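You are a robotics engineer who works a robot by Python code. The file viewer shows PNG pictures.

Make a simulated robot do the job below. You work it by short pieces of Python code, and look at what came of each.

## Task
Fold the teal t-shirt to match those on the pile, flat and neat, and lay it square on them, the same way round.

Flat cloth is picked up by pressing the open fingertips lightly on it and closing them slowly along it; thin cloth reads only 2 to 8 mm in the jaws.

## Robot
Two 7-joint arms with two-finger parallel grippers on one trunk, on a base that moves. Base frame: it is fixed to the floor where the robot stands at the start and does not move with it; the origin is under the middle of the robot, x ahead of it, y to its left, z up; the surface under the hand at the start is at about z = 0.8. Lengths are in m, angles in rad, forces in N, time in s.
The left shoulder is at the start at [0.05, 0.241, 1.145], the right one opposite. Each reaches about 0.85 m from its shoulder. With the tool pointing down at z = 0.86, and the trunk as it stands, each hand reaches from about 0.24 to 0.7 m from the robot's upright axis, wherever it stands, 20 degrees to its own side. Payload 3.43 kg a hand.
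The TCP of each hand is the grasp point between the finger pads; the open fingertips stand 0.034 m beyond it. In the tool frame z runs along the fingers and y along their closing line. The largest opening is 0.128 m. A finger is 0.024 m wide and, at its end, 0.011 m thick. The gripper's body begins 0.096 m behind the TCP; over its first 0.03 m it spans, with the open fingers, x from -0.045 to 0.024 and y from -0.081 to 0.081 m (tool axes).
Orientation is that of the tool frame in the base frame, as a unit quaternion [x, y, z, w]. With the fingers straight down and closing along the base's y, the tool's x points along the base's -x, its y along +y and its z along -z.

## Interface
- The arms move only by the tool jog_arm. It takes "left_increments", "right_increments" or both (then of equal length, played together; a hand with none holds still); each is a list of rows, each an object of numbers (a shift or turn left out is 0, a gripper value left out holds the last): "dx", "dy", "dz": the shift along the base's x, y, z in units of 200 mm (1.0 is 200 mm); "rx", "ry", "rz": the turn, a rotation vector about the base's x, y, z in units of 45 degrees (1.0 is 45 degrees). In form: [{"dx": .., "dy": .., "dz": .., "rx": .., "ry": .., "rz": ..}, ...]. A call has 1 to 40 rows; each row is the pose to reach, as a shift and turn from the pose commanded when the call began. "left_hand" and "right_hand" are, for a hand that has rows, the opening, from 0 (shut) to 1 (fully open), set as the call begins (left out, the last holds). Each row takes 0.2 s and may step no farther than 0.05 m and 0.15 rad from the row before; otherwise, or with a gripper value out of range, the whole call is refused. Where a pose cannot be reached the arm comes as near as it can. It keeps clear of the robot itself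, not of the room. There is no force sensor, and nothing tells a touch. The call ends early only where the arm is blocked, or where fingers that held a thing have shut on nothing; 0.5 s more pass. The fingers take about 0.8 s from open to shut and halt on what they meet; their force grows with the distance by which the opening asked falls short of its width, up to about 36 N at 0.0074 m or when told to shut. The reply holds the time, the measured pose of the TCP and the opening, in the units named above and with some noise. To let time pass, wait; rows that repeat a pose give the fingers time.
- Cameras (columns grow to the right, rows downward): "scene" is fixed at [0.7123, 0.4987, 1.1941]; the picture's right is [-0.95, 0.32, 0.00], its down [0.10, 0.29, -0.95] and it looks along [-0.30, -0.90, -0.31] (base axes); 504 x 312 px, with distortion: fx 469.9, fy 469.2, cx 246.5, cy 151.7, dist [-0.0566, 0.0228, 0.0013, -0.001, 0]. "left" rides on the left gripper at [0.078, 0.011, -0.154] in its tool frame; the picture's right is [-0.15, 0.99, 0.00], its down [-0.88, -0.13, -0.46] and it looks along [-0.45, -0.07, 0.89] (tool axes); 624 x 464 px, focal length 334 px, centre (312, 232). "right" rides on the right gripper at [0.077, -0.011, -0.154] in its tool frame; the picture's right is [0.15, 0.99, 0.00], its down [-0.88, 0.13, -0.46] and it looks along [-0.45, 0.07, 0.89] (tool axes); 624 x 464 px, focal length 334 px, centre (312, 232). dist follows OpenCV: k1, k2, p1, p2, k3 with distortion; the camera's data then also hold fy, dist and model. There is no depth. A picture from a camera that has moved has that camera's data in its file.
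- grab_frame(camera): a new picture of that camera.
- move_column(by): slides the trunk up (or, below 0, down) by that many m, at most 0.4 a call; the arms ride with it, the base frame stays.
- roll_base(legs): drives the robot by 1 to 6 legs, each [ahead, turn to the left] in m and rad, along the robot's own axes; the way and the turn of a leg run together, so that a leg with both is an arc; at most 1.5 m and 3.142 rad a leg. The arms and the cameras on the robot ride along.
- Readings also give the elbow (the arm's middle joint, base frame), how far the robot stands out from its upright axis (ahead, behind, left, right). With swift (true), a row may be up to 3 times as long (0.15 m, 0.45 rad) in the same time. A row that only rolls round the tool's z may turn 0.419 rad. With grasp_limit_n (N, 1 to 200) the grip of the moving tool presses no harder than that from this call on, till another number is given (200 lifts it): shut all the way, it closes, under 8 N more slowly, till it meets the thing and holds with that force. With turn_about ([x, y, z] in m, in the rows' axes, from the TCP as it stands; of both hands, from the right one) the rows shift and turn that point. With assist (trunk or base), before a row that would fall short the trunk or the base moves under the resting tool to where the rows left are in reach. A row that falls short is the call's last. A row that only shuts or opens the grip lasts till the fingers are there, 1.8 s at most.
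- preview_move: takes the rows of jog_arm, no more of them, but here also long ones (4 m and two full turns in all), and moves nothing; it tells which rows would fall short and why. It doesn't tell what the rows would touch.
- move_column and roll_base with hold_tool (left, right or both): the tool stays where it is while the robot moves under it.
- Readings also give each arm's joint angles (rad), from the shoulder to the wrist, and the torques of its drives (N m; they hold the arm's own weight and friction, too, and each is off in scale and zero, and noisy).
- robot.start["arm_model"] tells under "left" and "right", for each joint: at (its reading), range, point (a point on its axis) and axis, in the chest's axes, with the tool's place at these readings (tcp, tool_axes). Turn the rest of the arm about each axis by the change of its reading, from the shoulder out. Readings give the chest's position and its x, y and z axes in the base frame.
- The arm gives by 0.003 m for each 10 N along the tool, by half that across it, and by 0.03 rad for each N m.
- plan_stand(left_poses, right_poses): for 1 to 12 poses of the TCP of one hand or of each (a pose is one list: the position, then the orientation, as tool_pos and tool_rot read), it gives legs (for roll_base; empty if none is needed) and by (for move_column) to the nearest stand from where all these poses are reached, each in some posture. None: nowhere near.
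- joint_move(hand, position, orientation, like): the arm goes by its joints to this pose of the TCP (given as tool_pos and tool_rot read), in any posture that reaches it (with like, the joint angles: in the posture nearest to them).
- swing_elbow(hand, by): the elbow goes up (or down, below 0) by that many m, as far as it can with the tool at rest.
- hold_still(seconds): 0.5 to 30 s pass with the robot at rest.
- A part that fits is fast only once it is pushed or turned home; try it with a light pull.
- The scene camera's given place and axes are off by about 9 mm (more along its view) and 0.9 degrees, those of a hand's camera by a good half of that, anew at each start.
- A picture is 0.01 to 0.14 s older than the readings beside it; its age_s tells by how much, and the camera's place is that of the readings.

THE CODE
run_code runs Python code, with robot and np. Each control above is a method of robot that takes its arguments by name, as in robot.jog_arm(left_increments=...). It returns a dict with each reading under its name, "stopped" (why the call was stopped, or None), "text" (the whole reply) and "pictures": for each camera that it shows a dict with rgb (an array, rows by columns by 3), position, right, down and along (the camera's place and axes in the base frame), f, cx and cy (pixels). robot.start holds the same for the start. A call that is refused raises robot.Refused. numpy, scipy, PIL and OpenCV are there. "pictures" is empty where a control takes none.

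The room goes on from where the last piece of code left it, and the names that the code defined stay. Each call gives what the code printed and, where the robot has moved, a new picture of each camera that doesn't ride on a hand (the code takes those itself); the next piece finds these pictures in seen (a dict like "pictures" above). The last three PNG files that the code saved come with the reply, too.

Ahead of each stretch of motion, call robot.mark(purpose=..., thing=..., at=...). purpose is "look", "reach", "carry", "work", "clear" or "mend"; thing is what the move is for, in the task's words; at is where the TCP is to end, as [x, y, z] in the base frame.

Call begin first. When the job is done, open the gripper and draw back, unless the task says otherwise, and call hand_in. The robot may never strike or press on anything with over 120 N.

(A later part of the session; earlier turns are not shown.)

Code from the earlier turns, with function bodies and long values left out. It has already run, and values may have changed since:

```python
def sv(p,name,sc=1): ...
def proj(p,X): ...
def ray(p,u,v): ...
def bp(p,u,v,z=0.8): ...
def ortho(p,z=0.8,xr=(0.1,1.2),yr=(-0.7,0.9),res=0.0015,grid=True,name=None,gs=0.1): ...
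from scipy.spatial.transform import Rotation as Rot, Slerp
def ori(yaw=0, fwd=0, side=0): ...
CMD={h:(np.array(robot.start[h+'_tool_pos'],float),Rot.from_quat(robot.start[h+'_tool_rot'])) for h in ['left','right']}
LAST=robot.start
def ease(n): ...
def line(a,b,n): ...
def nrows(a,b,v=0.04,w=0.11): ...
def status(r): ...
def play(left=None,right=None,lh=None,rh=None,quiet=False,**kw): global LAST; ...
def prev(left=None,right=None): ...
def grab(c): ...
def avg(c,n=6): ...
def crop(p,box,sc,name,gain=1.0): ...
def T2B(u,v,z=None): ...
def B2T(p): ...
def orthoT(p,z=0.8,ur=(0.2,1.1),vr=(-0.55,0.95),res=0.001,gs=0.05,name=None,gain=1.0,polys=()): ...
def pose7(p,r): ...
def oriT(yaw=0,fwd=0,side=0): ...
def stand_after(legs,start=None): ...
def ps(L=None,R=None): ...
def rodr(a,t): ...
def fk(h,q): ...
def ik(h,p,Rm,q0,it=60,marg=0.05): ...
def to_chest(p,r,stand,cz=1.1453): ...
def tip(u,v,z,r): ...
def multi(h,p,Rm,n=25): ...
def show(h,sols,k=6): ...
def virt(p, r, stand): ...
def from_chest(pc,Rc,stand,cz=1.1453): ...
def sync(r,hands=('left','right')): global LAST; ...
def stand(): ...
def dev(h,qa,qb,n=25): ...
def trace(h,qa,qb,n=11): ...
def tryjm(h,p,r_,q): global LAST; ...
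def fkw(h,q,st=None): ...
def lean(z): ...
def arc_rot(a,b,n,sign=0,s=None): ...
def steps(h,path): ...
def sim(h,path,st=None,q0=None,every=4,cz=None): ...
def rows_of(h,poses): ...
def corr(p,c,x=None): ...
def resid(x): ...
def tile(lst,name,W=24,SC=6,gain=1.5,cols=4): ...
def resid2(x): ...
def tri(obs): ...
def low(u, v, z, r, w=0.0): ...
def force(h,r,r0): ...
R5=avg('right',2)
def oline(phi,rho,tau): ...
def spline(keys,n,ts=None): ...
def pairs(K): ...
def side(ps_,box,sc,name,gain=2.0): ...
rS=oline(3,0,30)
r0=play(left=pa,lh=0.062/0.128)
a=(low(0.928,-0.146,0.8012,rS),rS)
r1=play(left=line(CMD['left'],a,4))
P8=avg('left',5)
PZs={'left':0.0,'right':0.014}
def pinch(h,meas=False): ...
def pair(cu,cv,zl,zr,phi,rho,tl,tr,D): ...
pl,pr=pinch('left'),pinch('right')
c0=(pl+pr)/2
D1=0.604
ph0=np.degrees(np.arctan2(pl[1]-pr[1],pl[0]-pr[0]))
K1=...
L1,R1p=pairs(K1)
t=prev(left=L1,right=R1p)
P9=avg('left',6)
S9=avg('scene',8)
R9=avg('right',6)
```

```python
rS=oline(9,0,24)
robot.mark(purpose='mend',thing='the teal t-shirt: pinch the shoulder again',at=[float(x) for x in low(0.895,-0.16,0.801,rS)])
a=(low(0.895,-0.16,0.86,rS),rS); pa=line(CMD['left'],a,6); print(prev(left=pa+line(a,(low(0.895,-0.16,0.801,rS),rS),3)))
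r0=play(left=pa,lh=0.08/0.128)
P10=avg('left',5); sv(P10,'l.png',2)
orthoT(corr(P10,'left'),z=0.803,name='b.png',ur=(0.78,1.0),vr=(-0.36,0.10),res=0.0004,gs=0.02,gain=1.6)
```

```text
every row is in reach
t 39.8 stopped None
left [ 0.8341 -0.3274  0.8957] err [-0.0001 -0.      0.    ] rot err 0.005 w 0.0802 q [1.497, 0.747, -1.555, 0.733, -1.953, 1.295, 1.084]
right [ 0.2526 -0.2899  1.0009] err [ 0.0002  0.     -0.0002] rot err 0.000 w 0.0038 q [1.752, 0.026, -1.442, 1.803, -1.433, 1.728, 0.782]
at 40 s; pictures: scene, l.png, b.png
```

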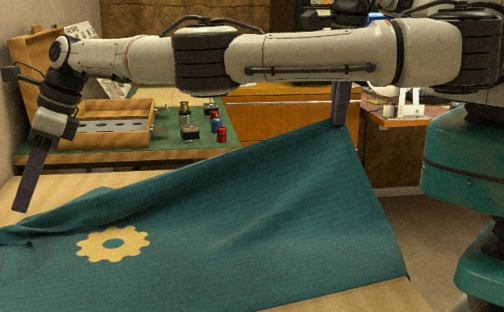

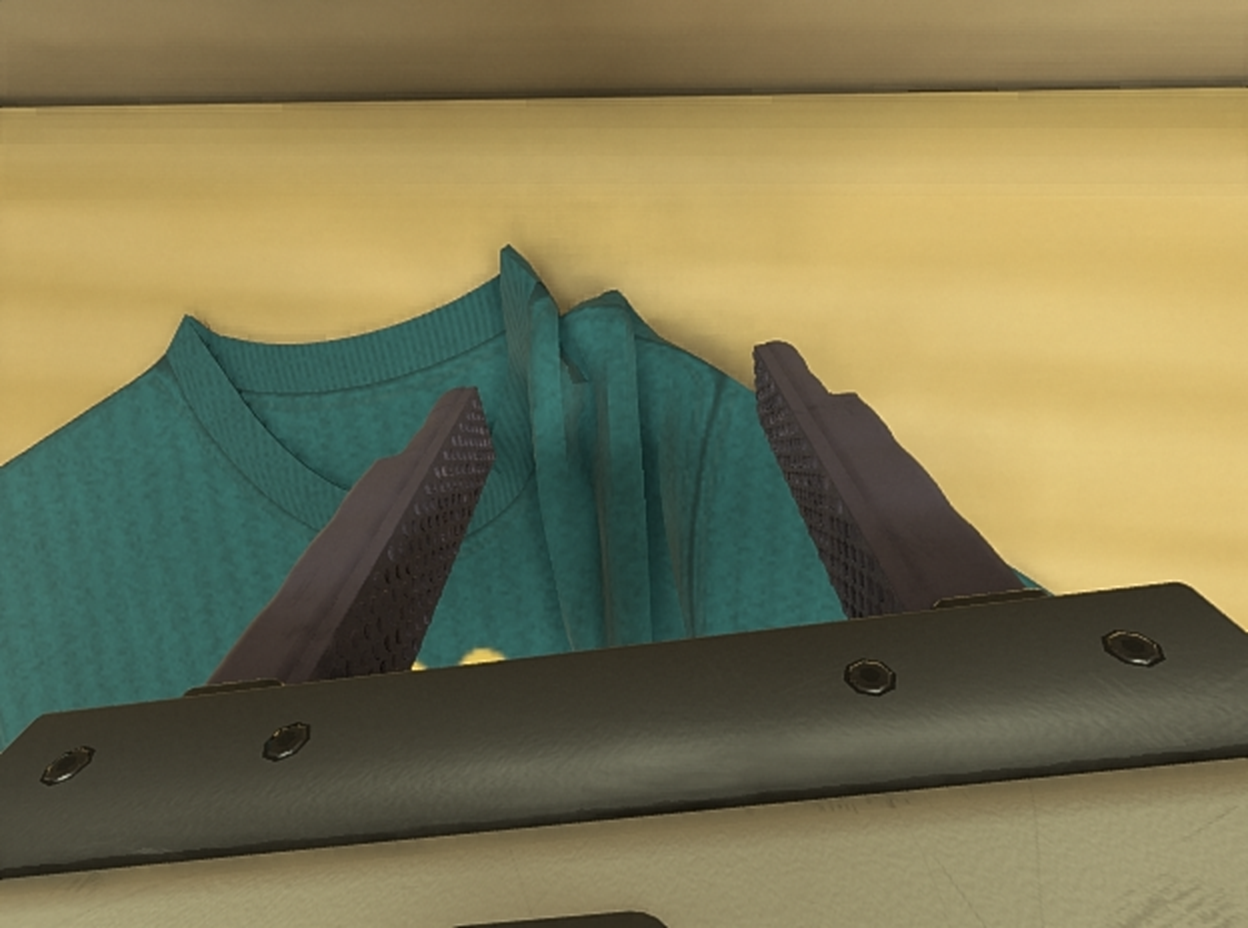

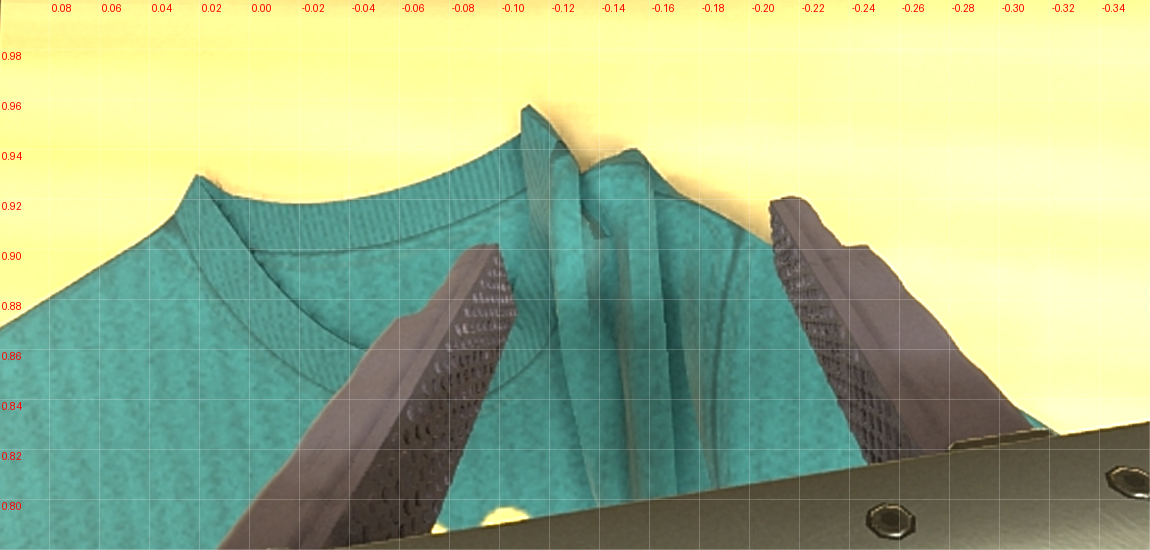

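```python
a=(low(0.892,-0.149,0.8015,rS),rS); b=(low(0.897,-0.173,0.8015,rS),rS)
print(prev(left=line(CMD['left'],a,5)+line(a,b,3)))
r1=play(left=line(CMD['left'],a,5)); print(force('left',r1,r0))
r1=play(left=line(a,b,3),lh=1.0)
P11=avg('left',5); sv(P11,'l.png',1.5)
orthoT(corr(P11,'left'),z=0.803,name='b.png',ur=(0.78,1.0),vr=(-0.36,0.10),res=0.0004,gs=0.02,gain=1.6)
```

```text
every row is in reach
t 41.4 stopped None
left [ 0.833  -0.3159  0.8387] err [-0.0004  0.0001  0.0015] rot err 0.002 w 0.0802 q [1.391, 0.761, -1.557, 0.738, -1.955, 1.194, 1.115]
right [ 0.2523 -0.2898  1.0009] err [-0.0001  0.0001 -0.0002] rot err 0.000 w 0.0038 q [1.752, 0.026, -1.443, 1.805, -1.433, 1.728, 0.782]
[ 0.3 -1.3  2.4]
t 42.5 stopped None
left [ 0.8333 -0.3387  0.8385] err [-0.0004  0.0018  0.0013] rot err 0.007 w 0.128 q [1.396, 0.63, -1.548, 0.536, -1.941, 1.182, 1.044]
right [ 0.2525 -0.2895  1.001 ] err [ 0.0001  0.0004 -0.0001] rot err 0.003 w 0.0038 q [1.752, 0.026, -1.442, 1.805, -1.433, 1.728, 0.782]
at 43 s; pictures: scene, l.png, b.png
```

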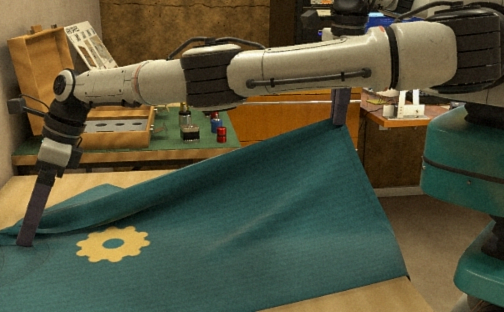

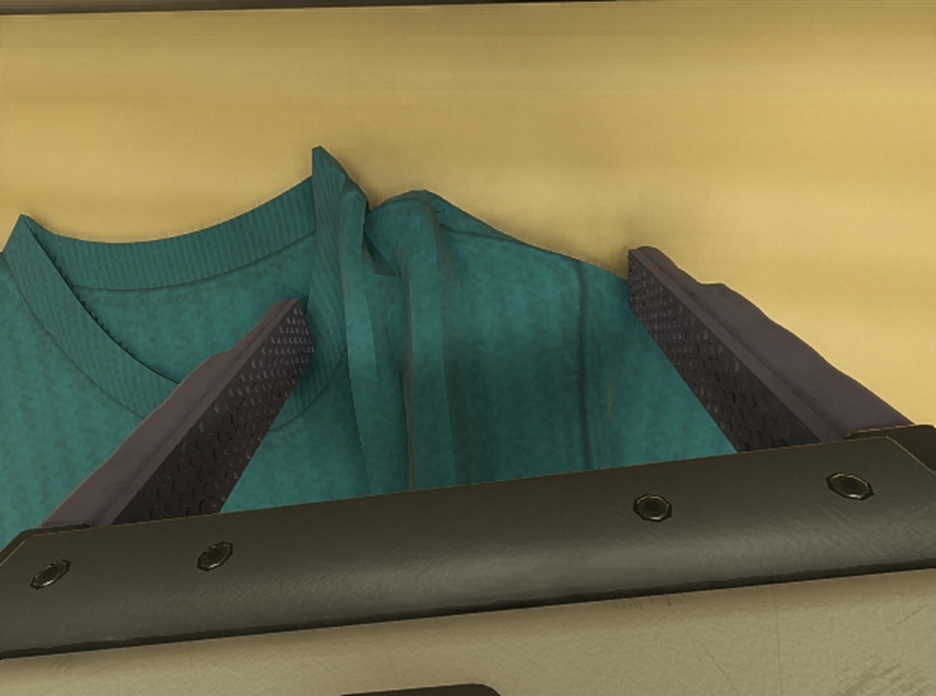

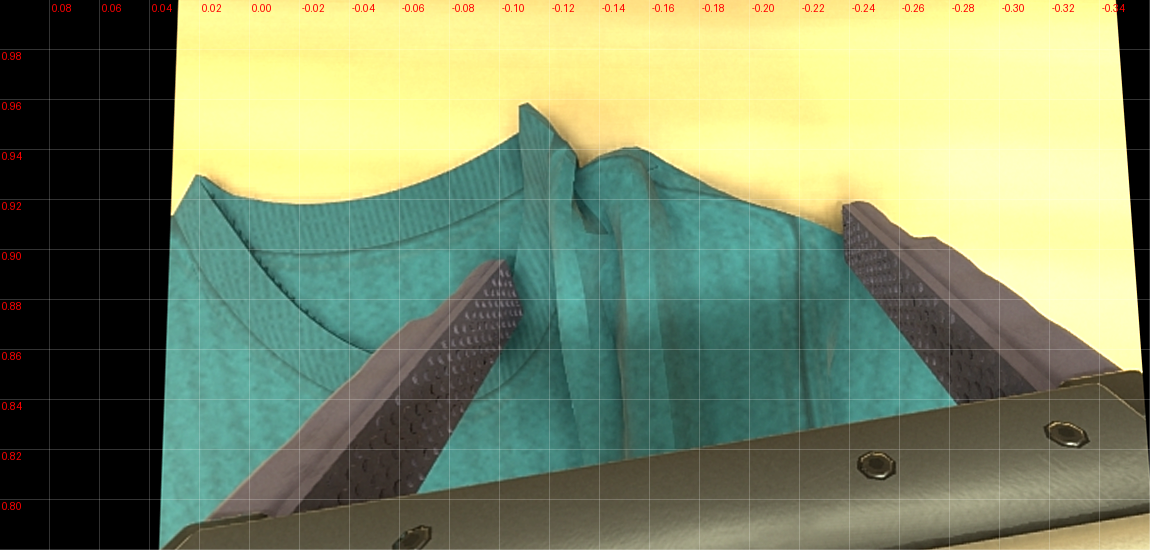

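```python
P11=avg('left',12); S11=avg('scene',10)
crop(P11,(170,80,400,345),5,'c1.png',2.2)
crop(S11,(0,170,170,290),8,'c3.png',2.0)
```

```text
at 43 s; pictures: c1.png, c3.png
```

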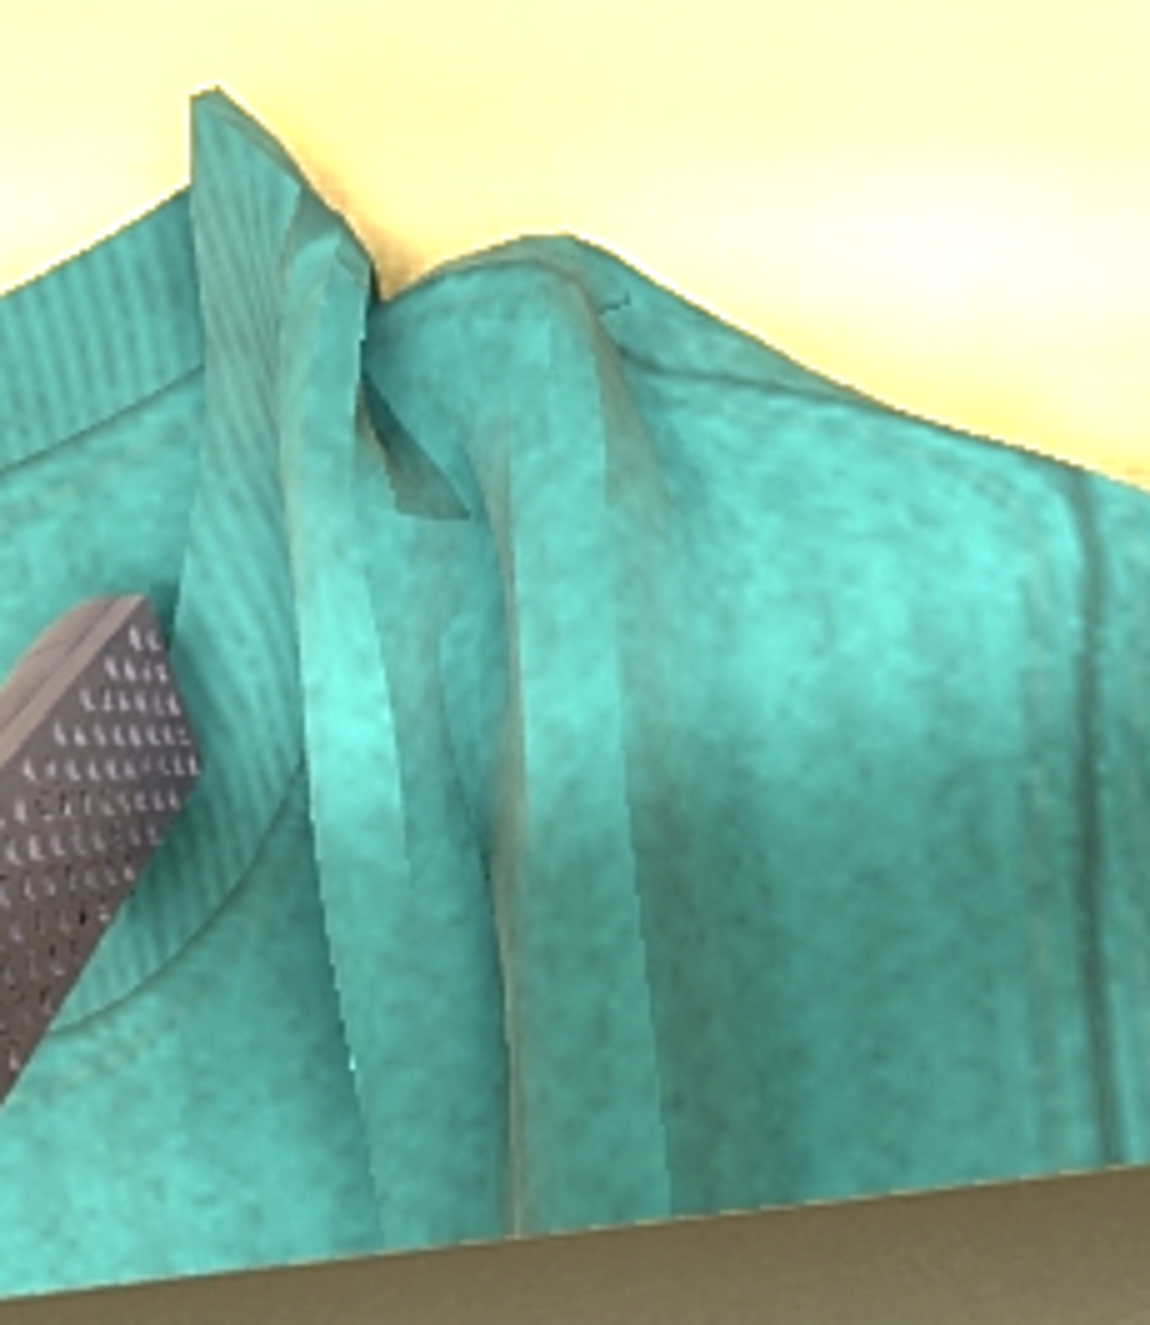

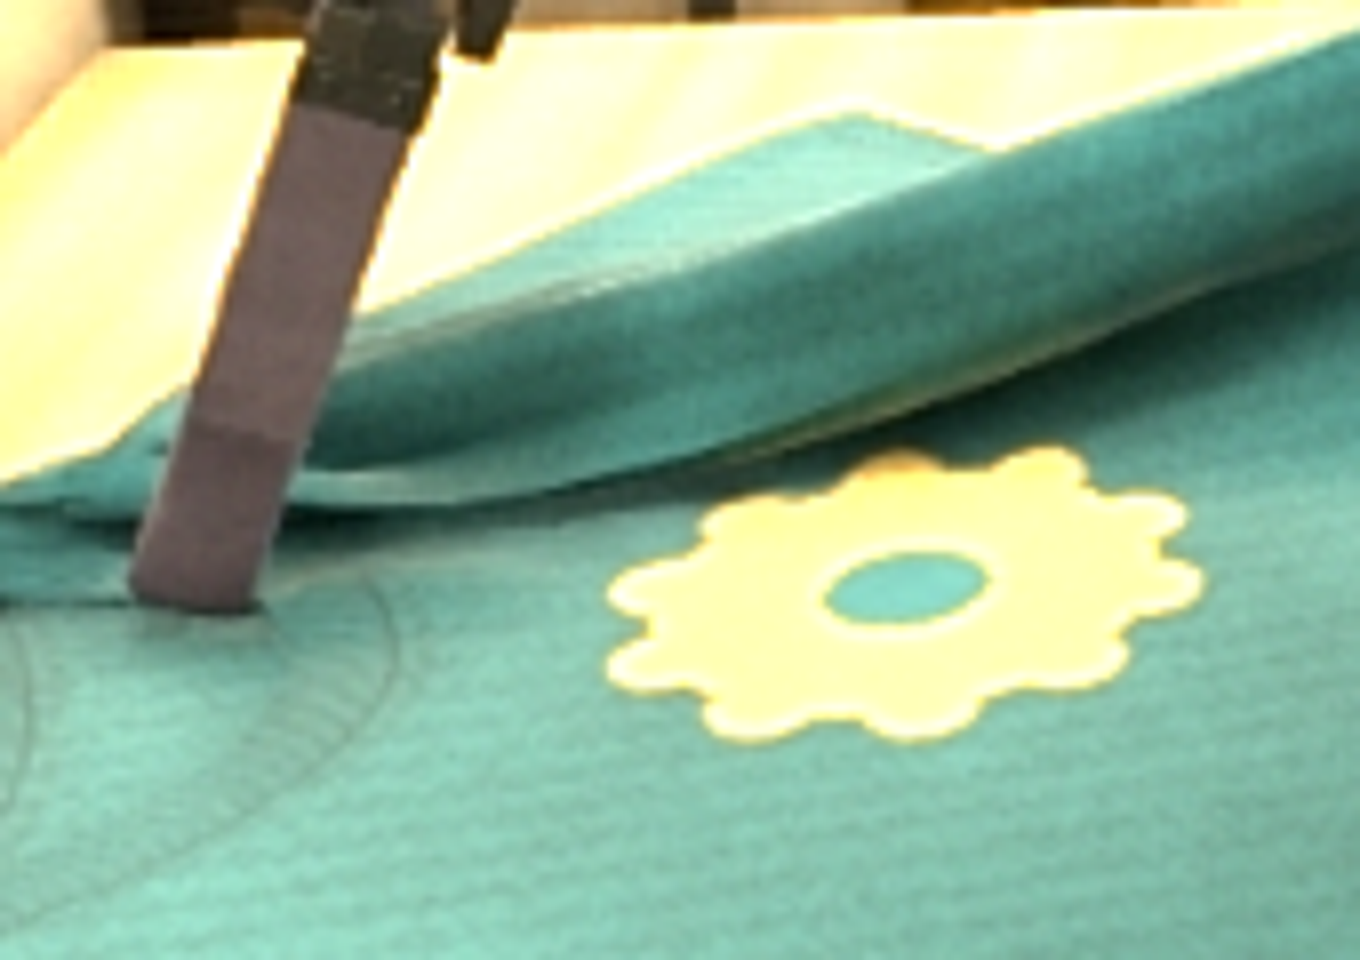

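```python
rS=oline(6,0,17)
a=(low(0.888,-0.166,0.838,oline(8,0,21)),oline(8,0,21)); b=(low(0.876,-0.158,0.826,rS),rS); c=(low(0.876,-0.158,0.8015,rS),rS)
print(prev(left=line(CMD['left'],a,2)+line(a,b,3)+line(b,c,3)))
play(left=line(CMD['left'],a,3),quiet=True)
r0=play(left=line(a,b,4),lh=0.04/0.128)
P12=avg('left',5); crop(P12,(170,80,400,345),4,'c1.png',2.2)
orthoT(corr(P12,'left'),z=0.815,name='b.png',ur=(0.78,1.0),vr=(-0.36,0.10),res=0.0004,gs=0.02,gain=1.6)
```

```text
every row is in reach
t 45.3 stopped None
left [ 0.8189 -0.3216  0.8626] err [-0.001  -0.0002  0.0008] rot err 0.004 w 0.0397 q [1.438, 0.731, -1.501, 0.653, -1.852, 1.299, 0.942]
right [ 0.2526 -0.2899  1.0009] err [ 0.0002  0.     -0.0002] rot err 0.000 w 0.0038 q [1.752, 0.026, -1.442, 1.803, -1.433, 1.728, 0.782]
at 45 s; pictures: scene, c1.png, b.png
```

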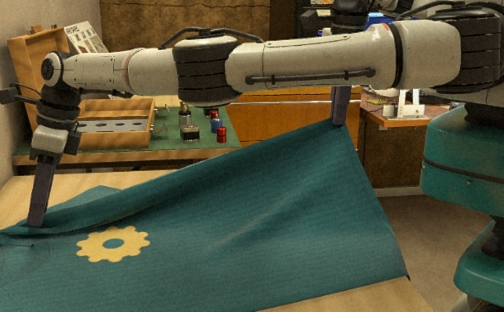

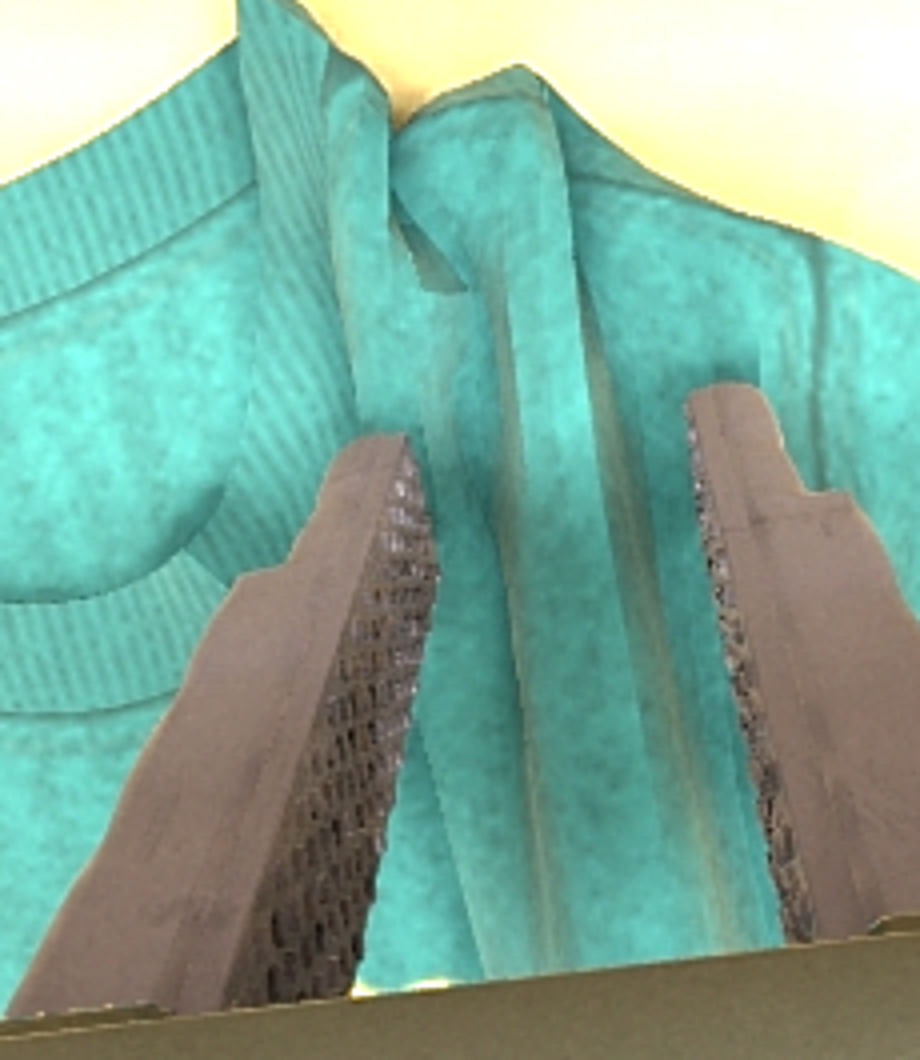

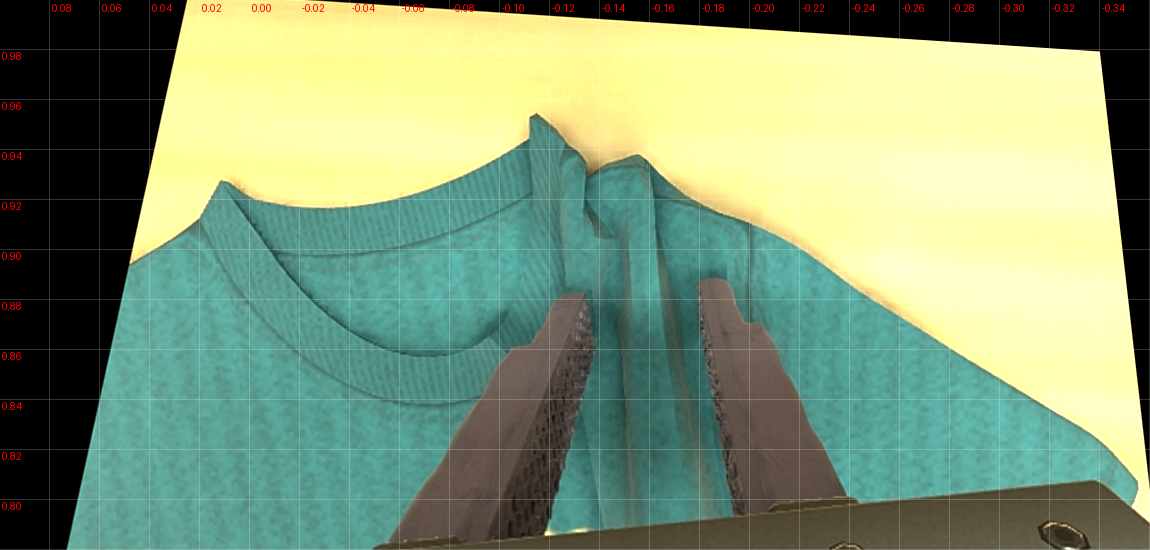

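```python
c=(low(0.876,-0.155,0.8035,rS),rS)
r1=play(left=line(CMD['left'],c,4)); print(force('left',r1,r0))
r2=play(left=[CMD['left']],lh=0,grasp_limit_n=7.5)
P13=avg('left',5); crop(P13,(170,80,400,345),4,'c1.png',2.2)
crop(avg('scene',6),(0,170,170,290),7,'c3.png',2.0)
```

```text
t 46.5 stopped None
left [ 0.8201 -0.3189  0.8408] err [-0.0003 -0.0005  0.0015] rot err 0.003 w 0.0397 q [1.398, 0.723, -1.499, 0.627, -1.848, 1.255, 0.935]
right [ 0.2525 -0.2898  1.001 ] err [ 0.0001  0.0001 -0.0001] rot err 0.000 w 0.0038 q [1.752, 0.026, -1.442, 1.803, -1.433, 1.728, 0.782]
[-0.8  1.   1.7]
t 49.6 stopped None
left [ 0.8201 -0.3182  0.8404] err [-0.0003  0.0002  0.0011] rot err 0.004 w 0.0057 q [1.398, 0.719, -1.499, 0.618, -1.847, 1.258, 0.93]
right [ 0.2524 -0.2896  1.0011] err [0.     0.0003 0.    ] rot err 0.003 w 0.0038 q [1.752, 0.026, -1.442, 1.805, -1.433, 1.728, 0.782]
at 50 s; pictures: scene, c1.png, c3.png
```

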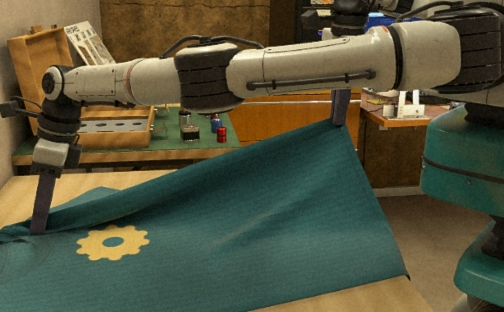

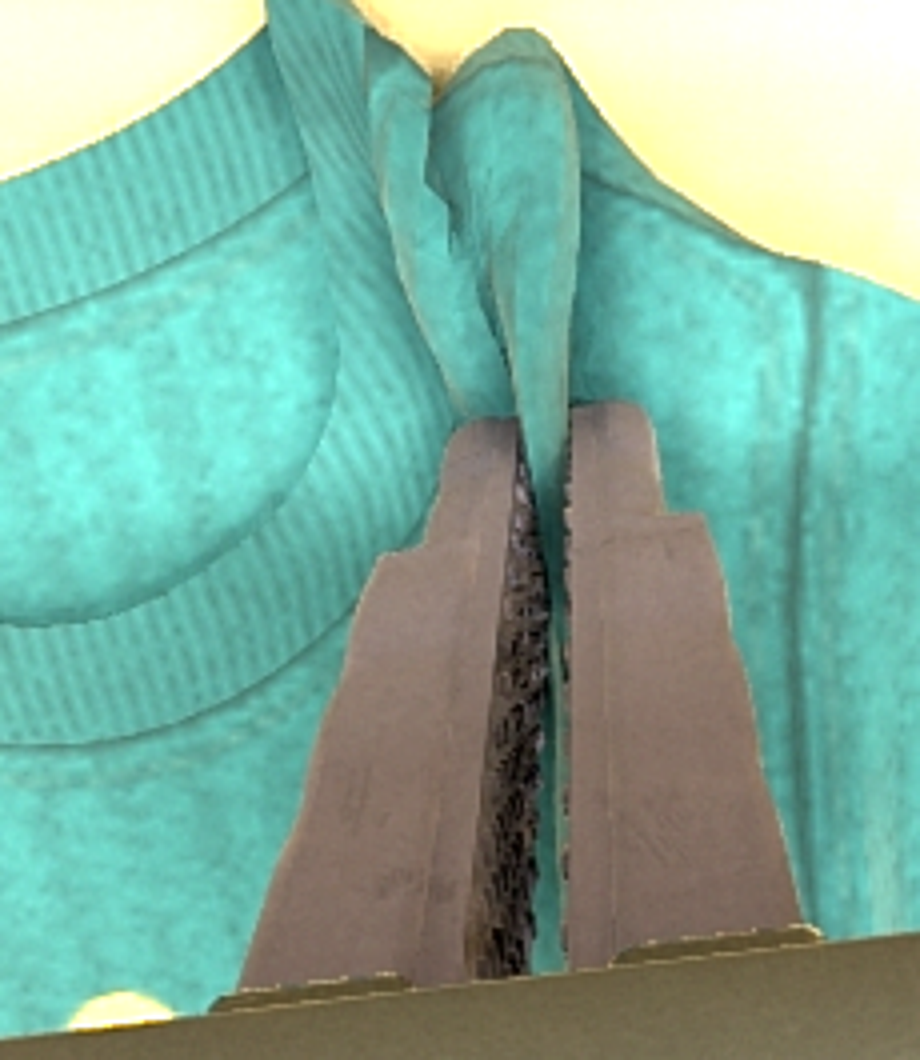

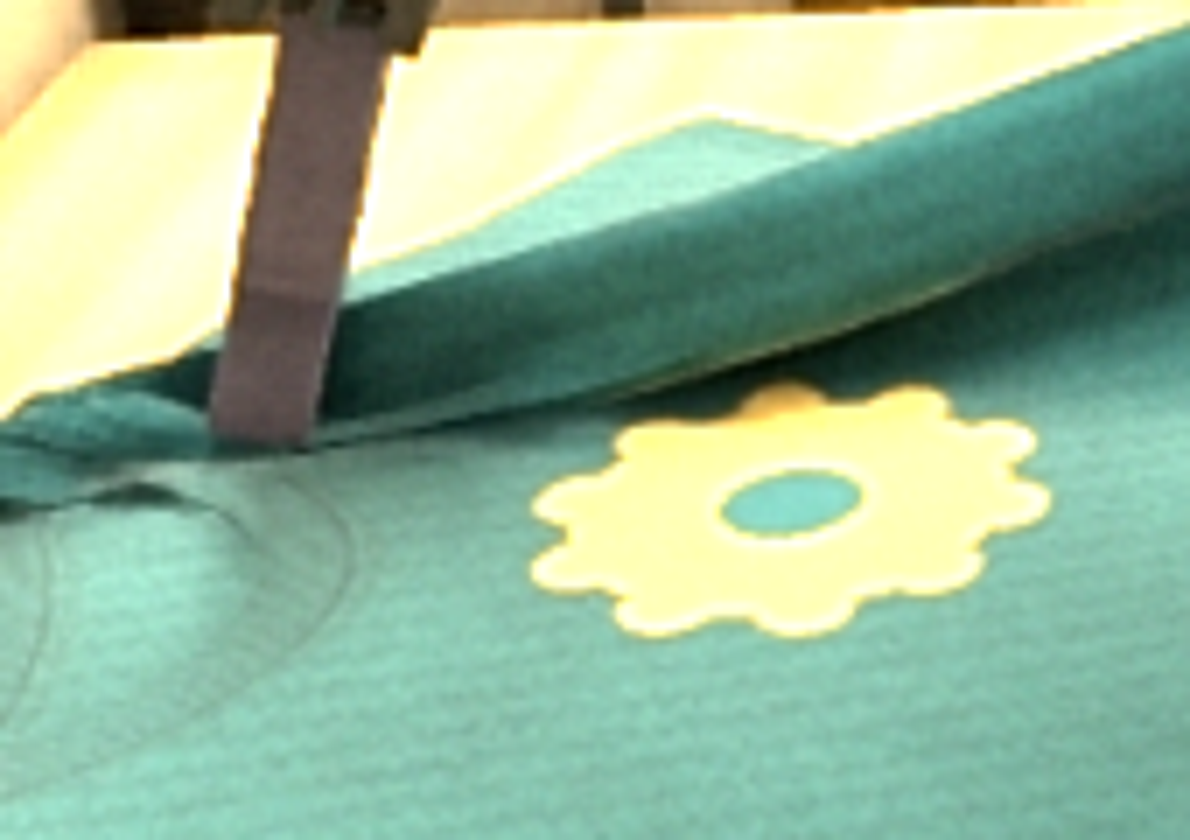

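```python
a=(CMD['left'][0]+np.array([0,0,0.04]),rS)
r=play(left=line(CMD['left'],a,5))
P14=avg('left',5); side([P13,P14],(220,80,400,345),4,'c1.png',2.2)
crop(avg('scene',6),(0,130,210,290),6,'c3.png',2.0)
```

```text
t 52.5 stopped None
left [ 0.8214 -0.3178  0.877 ] err [ 0.001   0.0006 -0.0023] rot err 0.007 w 0.0051 q [1.464, 0.75, -1.503, 0.681, -1.862, 1.33, 0.949]
right [ 0.2533 -0.29    1.0008] err [ 0.0009 -0.0001 -0.0003] rot err 0.000 w 0.0038 q [1.752, 0.026, -1.442, 1.805, -1.433, 1.728, 0.782]
at 53 s; pictures: scene, c1.png, c3.png
```

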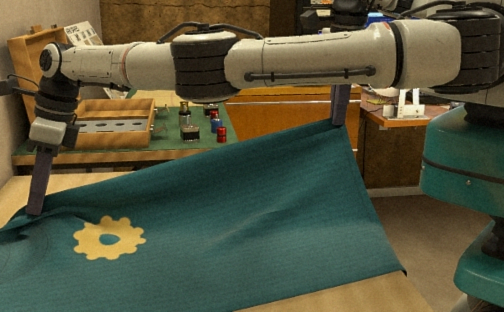

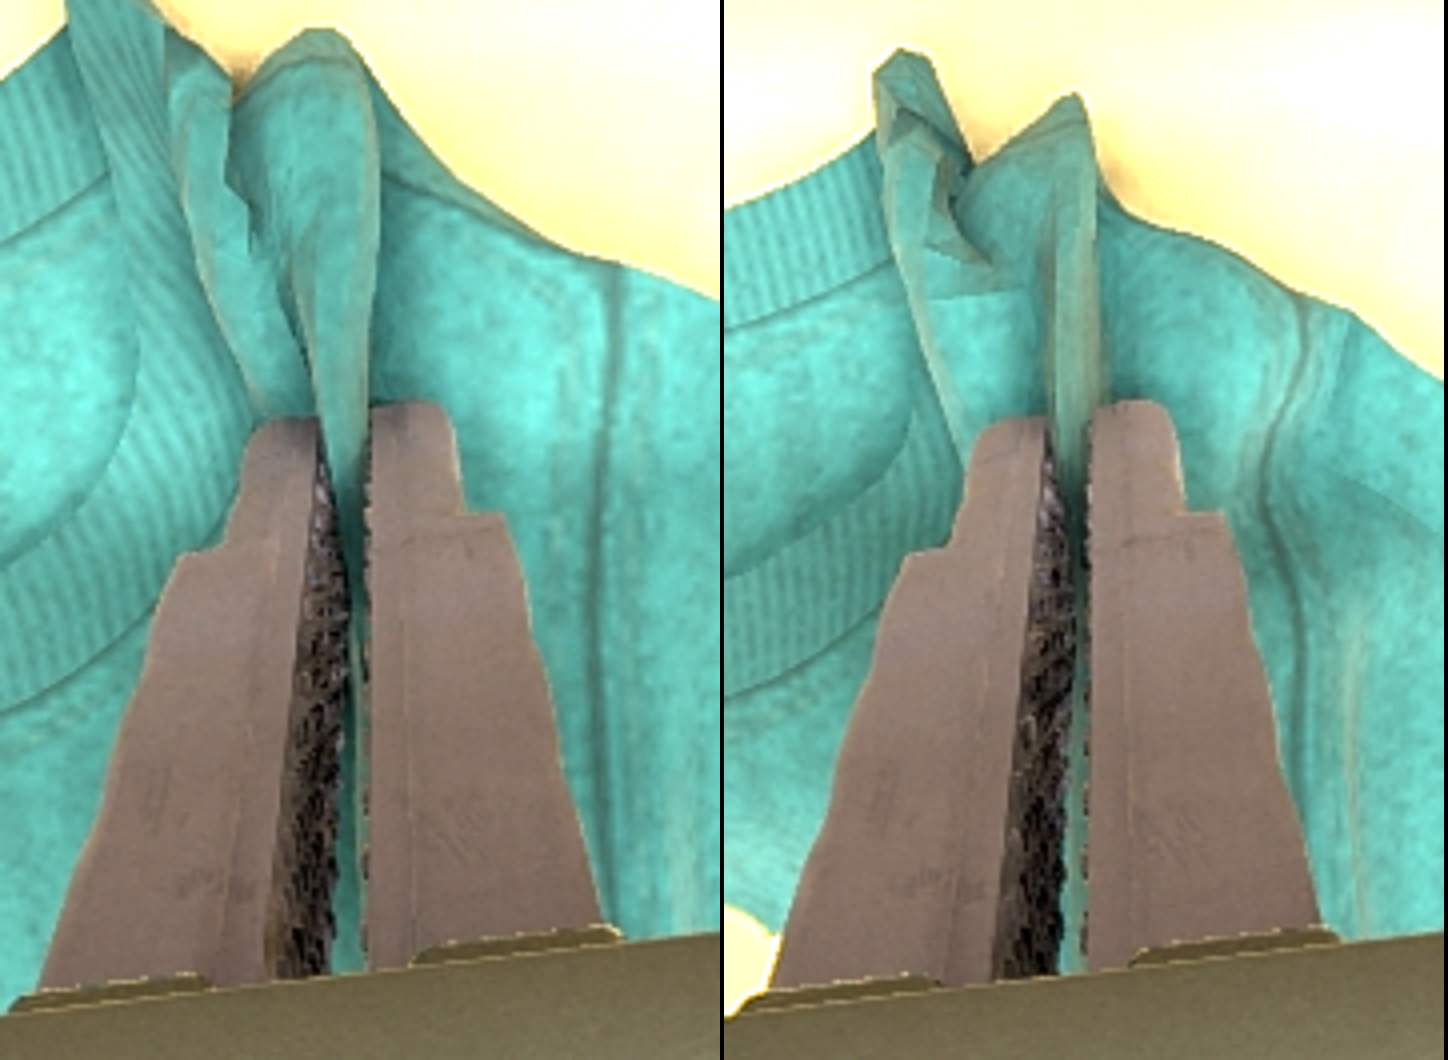

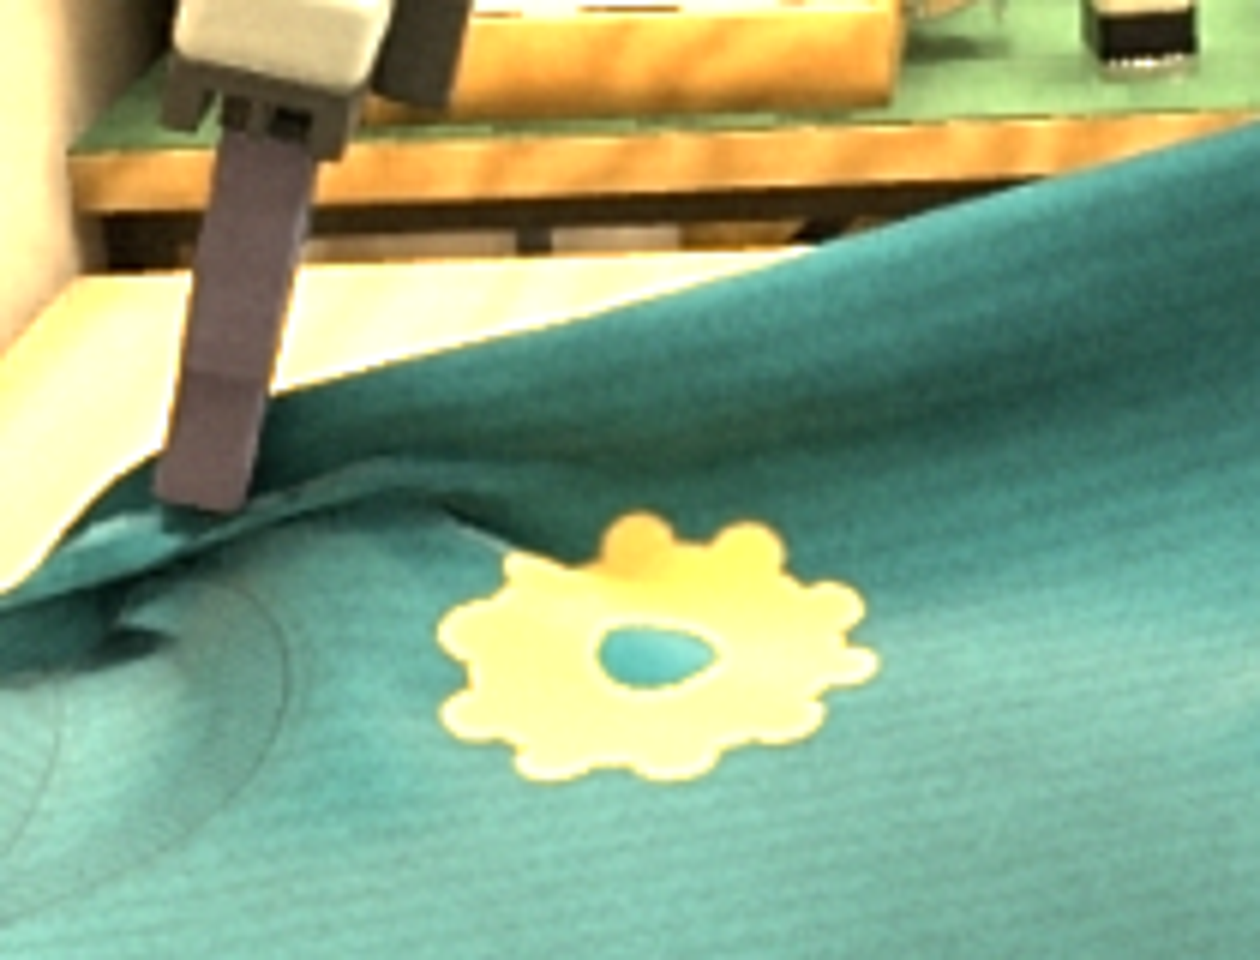

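```python
print(force('left',LAST,r0), force('left',LAST,r2))
print(r0['left_joint torques'],r2['left_joint torques'],LAST['left_joint torques'])
P14=avg('left',12); crop(P14,(180,60,400,260),6,'c1.png',2.2); sv(P14,'l.png',1.5)
crop(avg('scene',12),(0,170,110,290),9,'c3.png',2.2)
```

```text
[ 4.1  0.7 -4.6] [ 4.3  0.3 -6.7]
[14.02, 1.02, 2.9, -0.19, -0.12, -0.27, 0.05] [12.79, 0.95, 3.18, -0.08, 0.17, -0.37, 0.05] [16.02, -0.63, 4.2, 0.4, 0.47, 0.22, 0.02]
at 53 s; pictures: c1.png, l.png, c3.png
```

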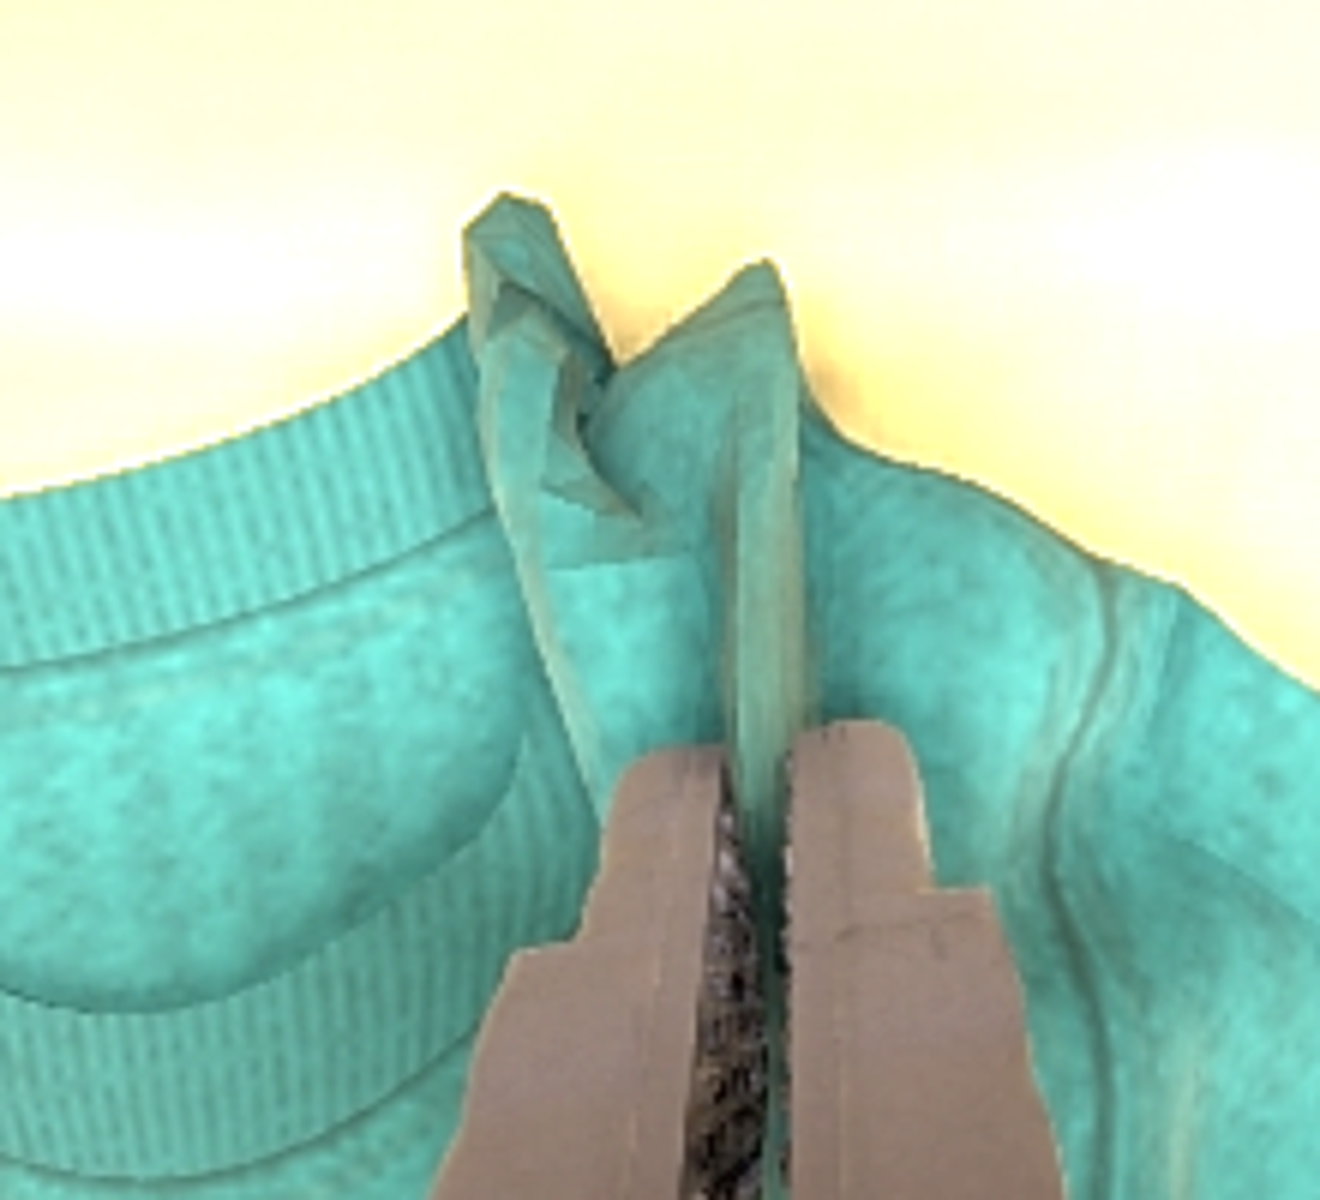

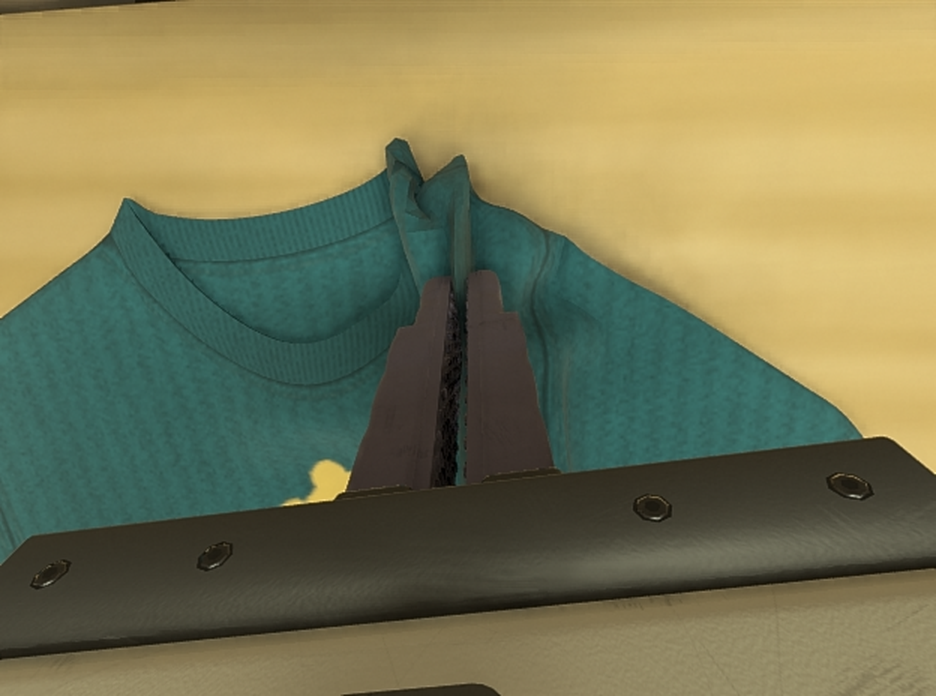

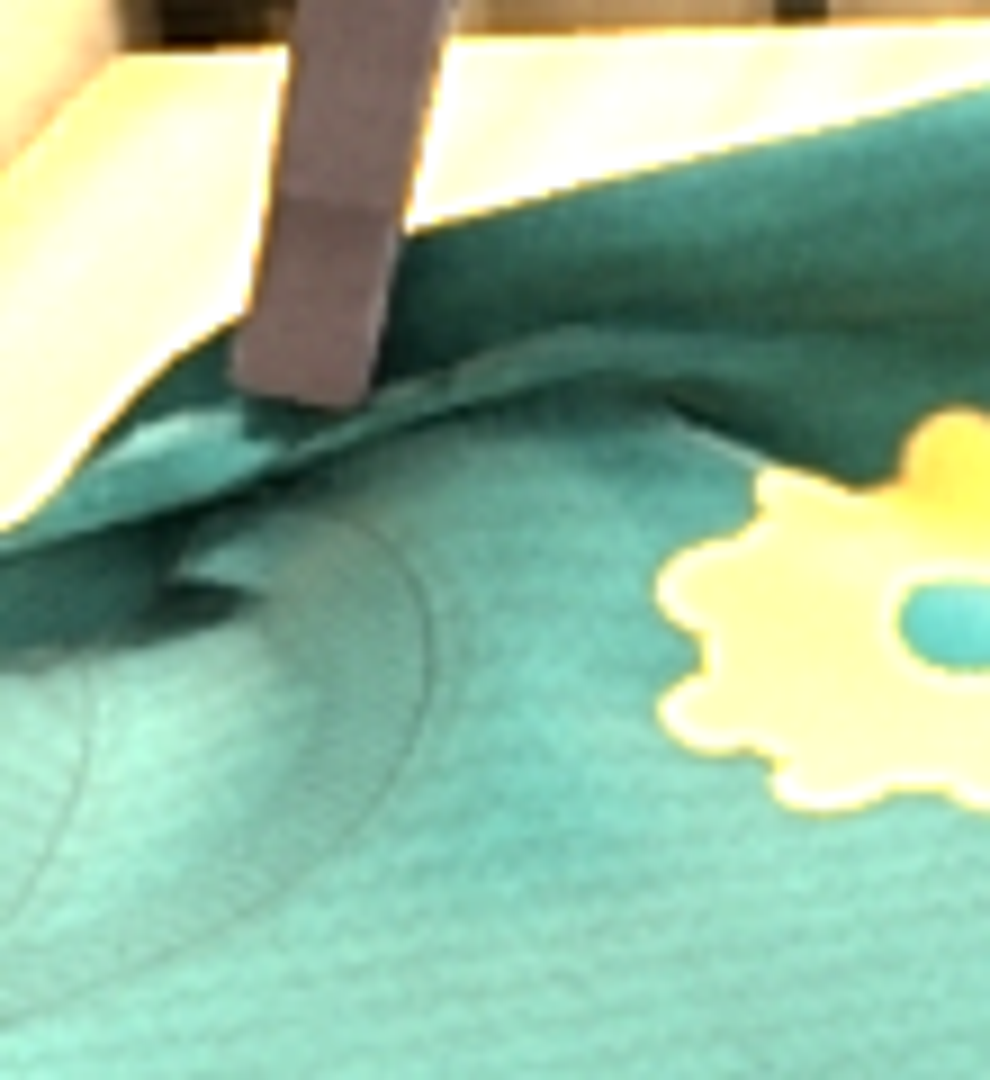

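```python
rA=LAST
print(B2T(bp(corr(P14,'left'),282.2,121.2,0.803)), B2T(bp(corr(P14,'left'),286,146,0.803)))
a=(CMD['left'][0]+np.array([0,0,0.015]),rS)
r=play(left=line(CMD['left'],a,3)); print(force('left',r,rA),r['left_joint torques'])
P15=avg('left',8); side([P14,P15],(220,80,400,300),4,'c1.png',2.2)
crop(avg('scene',6),(0,130,210,290),6,'c3.png',2.0)
```

```text
[ 0.92991027 -0.13526016  0.803     ] [ 0.91296893 -0.13700743  0.803     ]
t 53.5 stopped None
left [ 0.8221 -0.3179  0.8908] err [ 0.0017  0.0005 -0.0035] rot err 0.007 w 0.0049 q [1.489, 0.754, -1.501, 0.686, -1.866, 1.356, 0.944]
right [ 0.2535 -0.2901  1.0008] err [ 0.0011 -0.0002 -0.0003] rot err 0.000 w 0.0038 q [1.752, 0.026, -1.442, 1.805, -1.433, 1.728, 0.782]
[ 0.8  0.6 -2.3] [17.32, -1.25, 4.75, 0.68, 0.4, 0.22, 0.01]
at 54 s; pictures: scene, c1.png, c3.png
```

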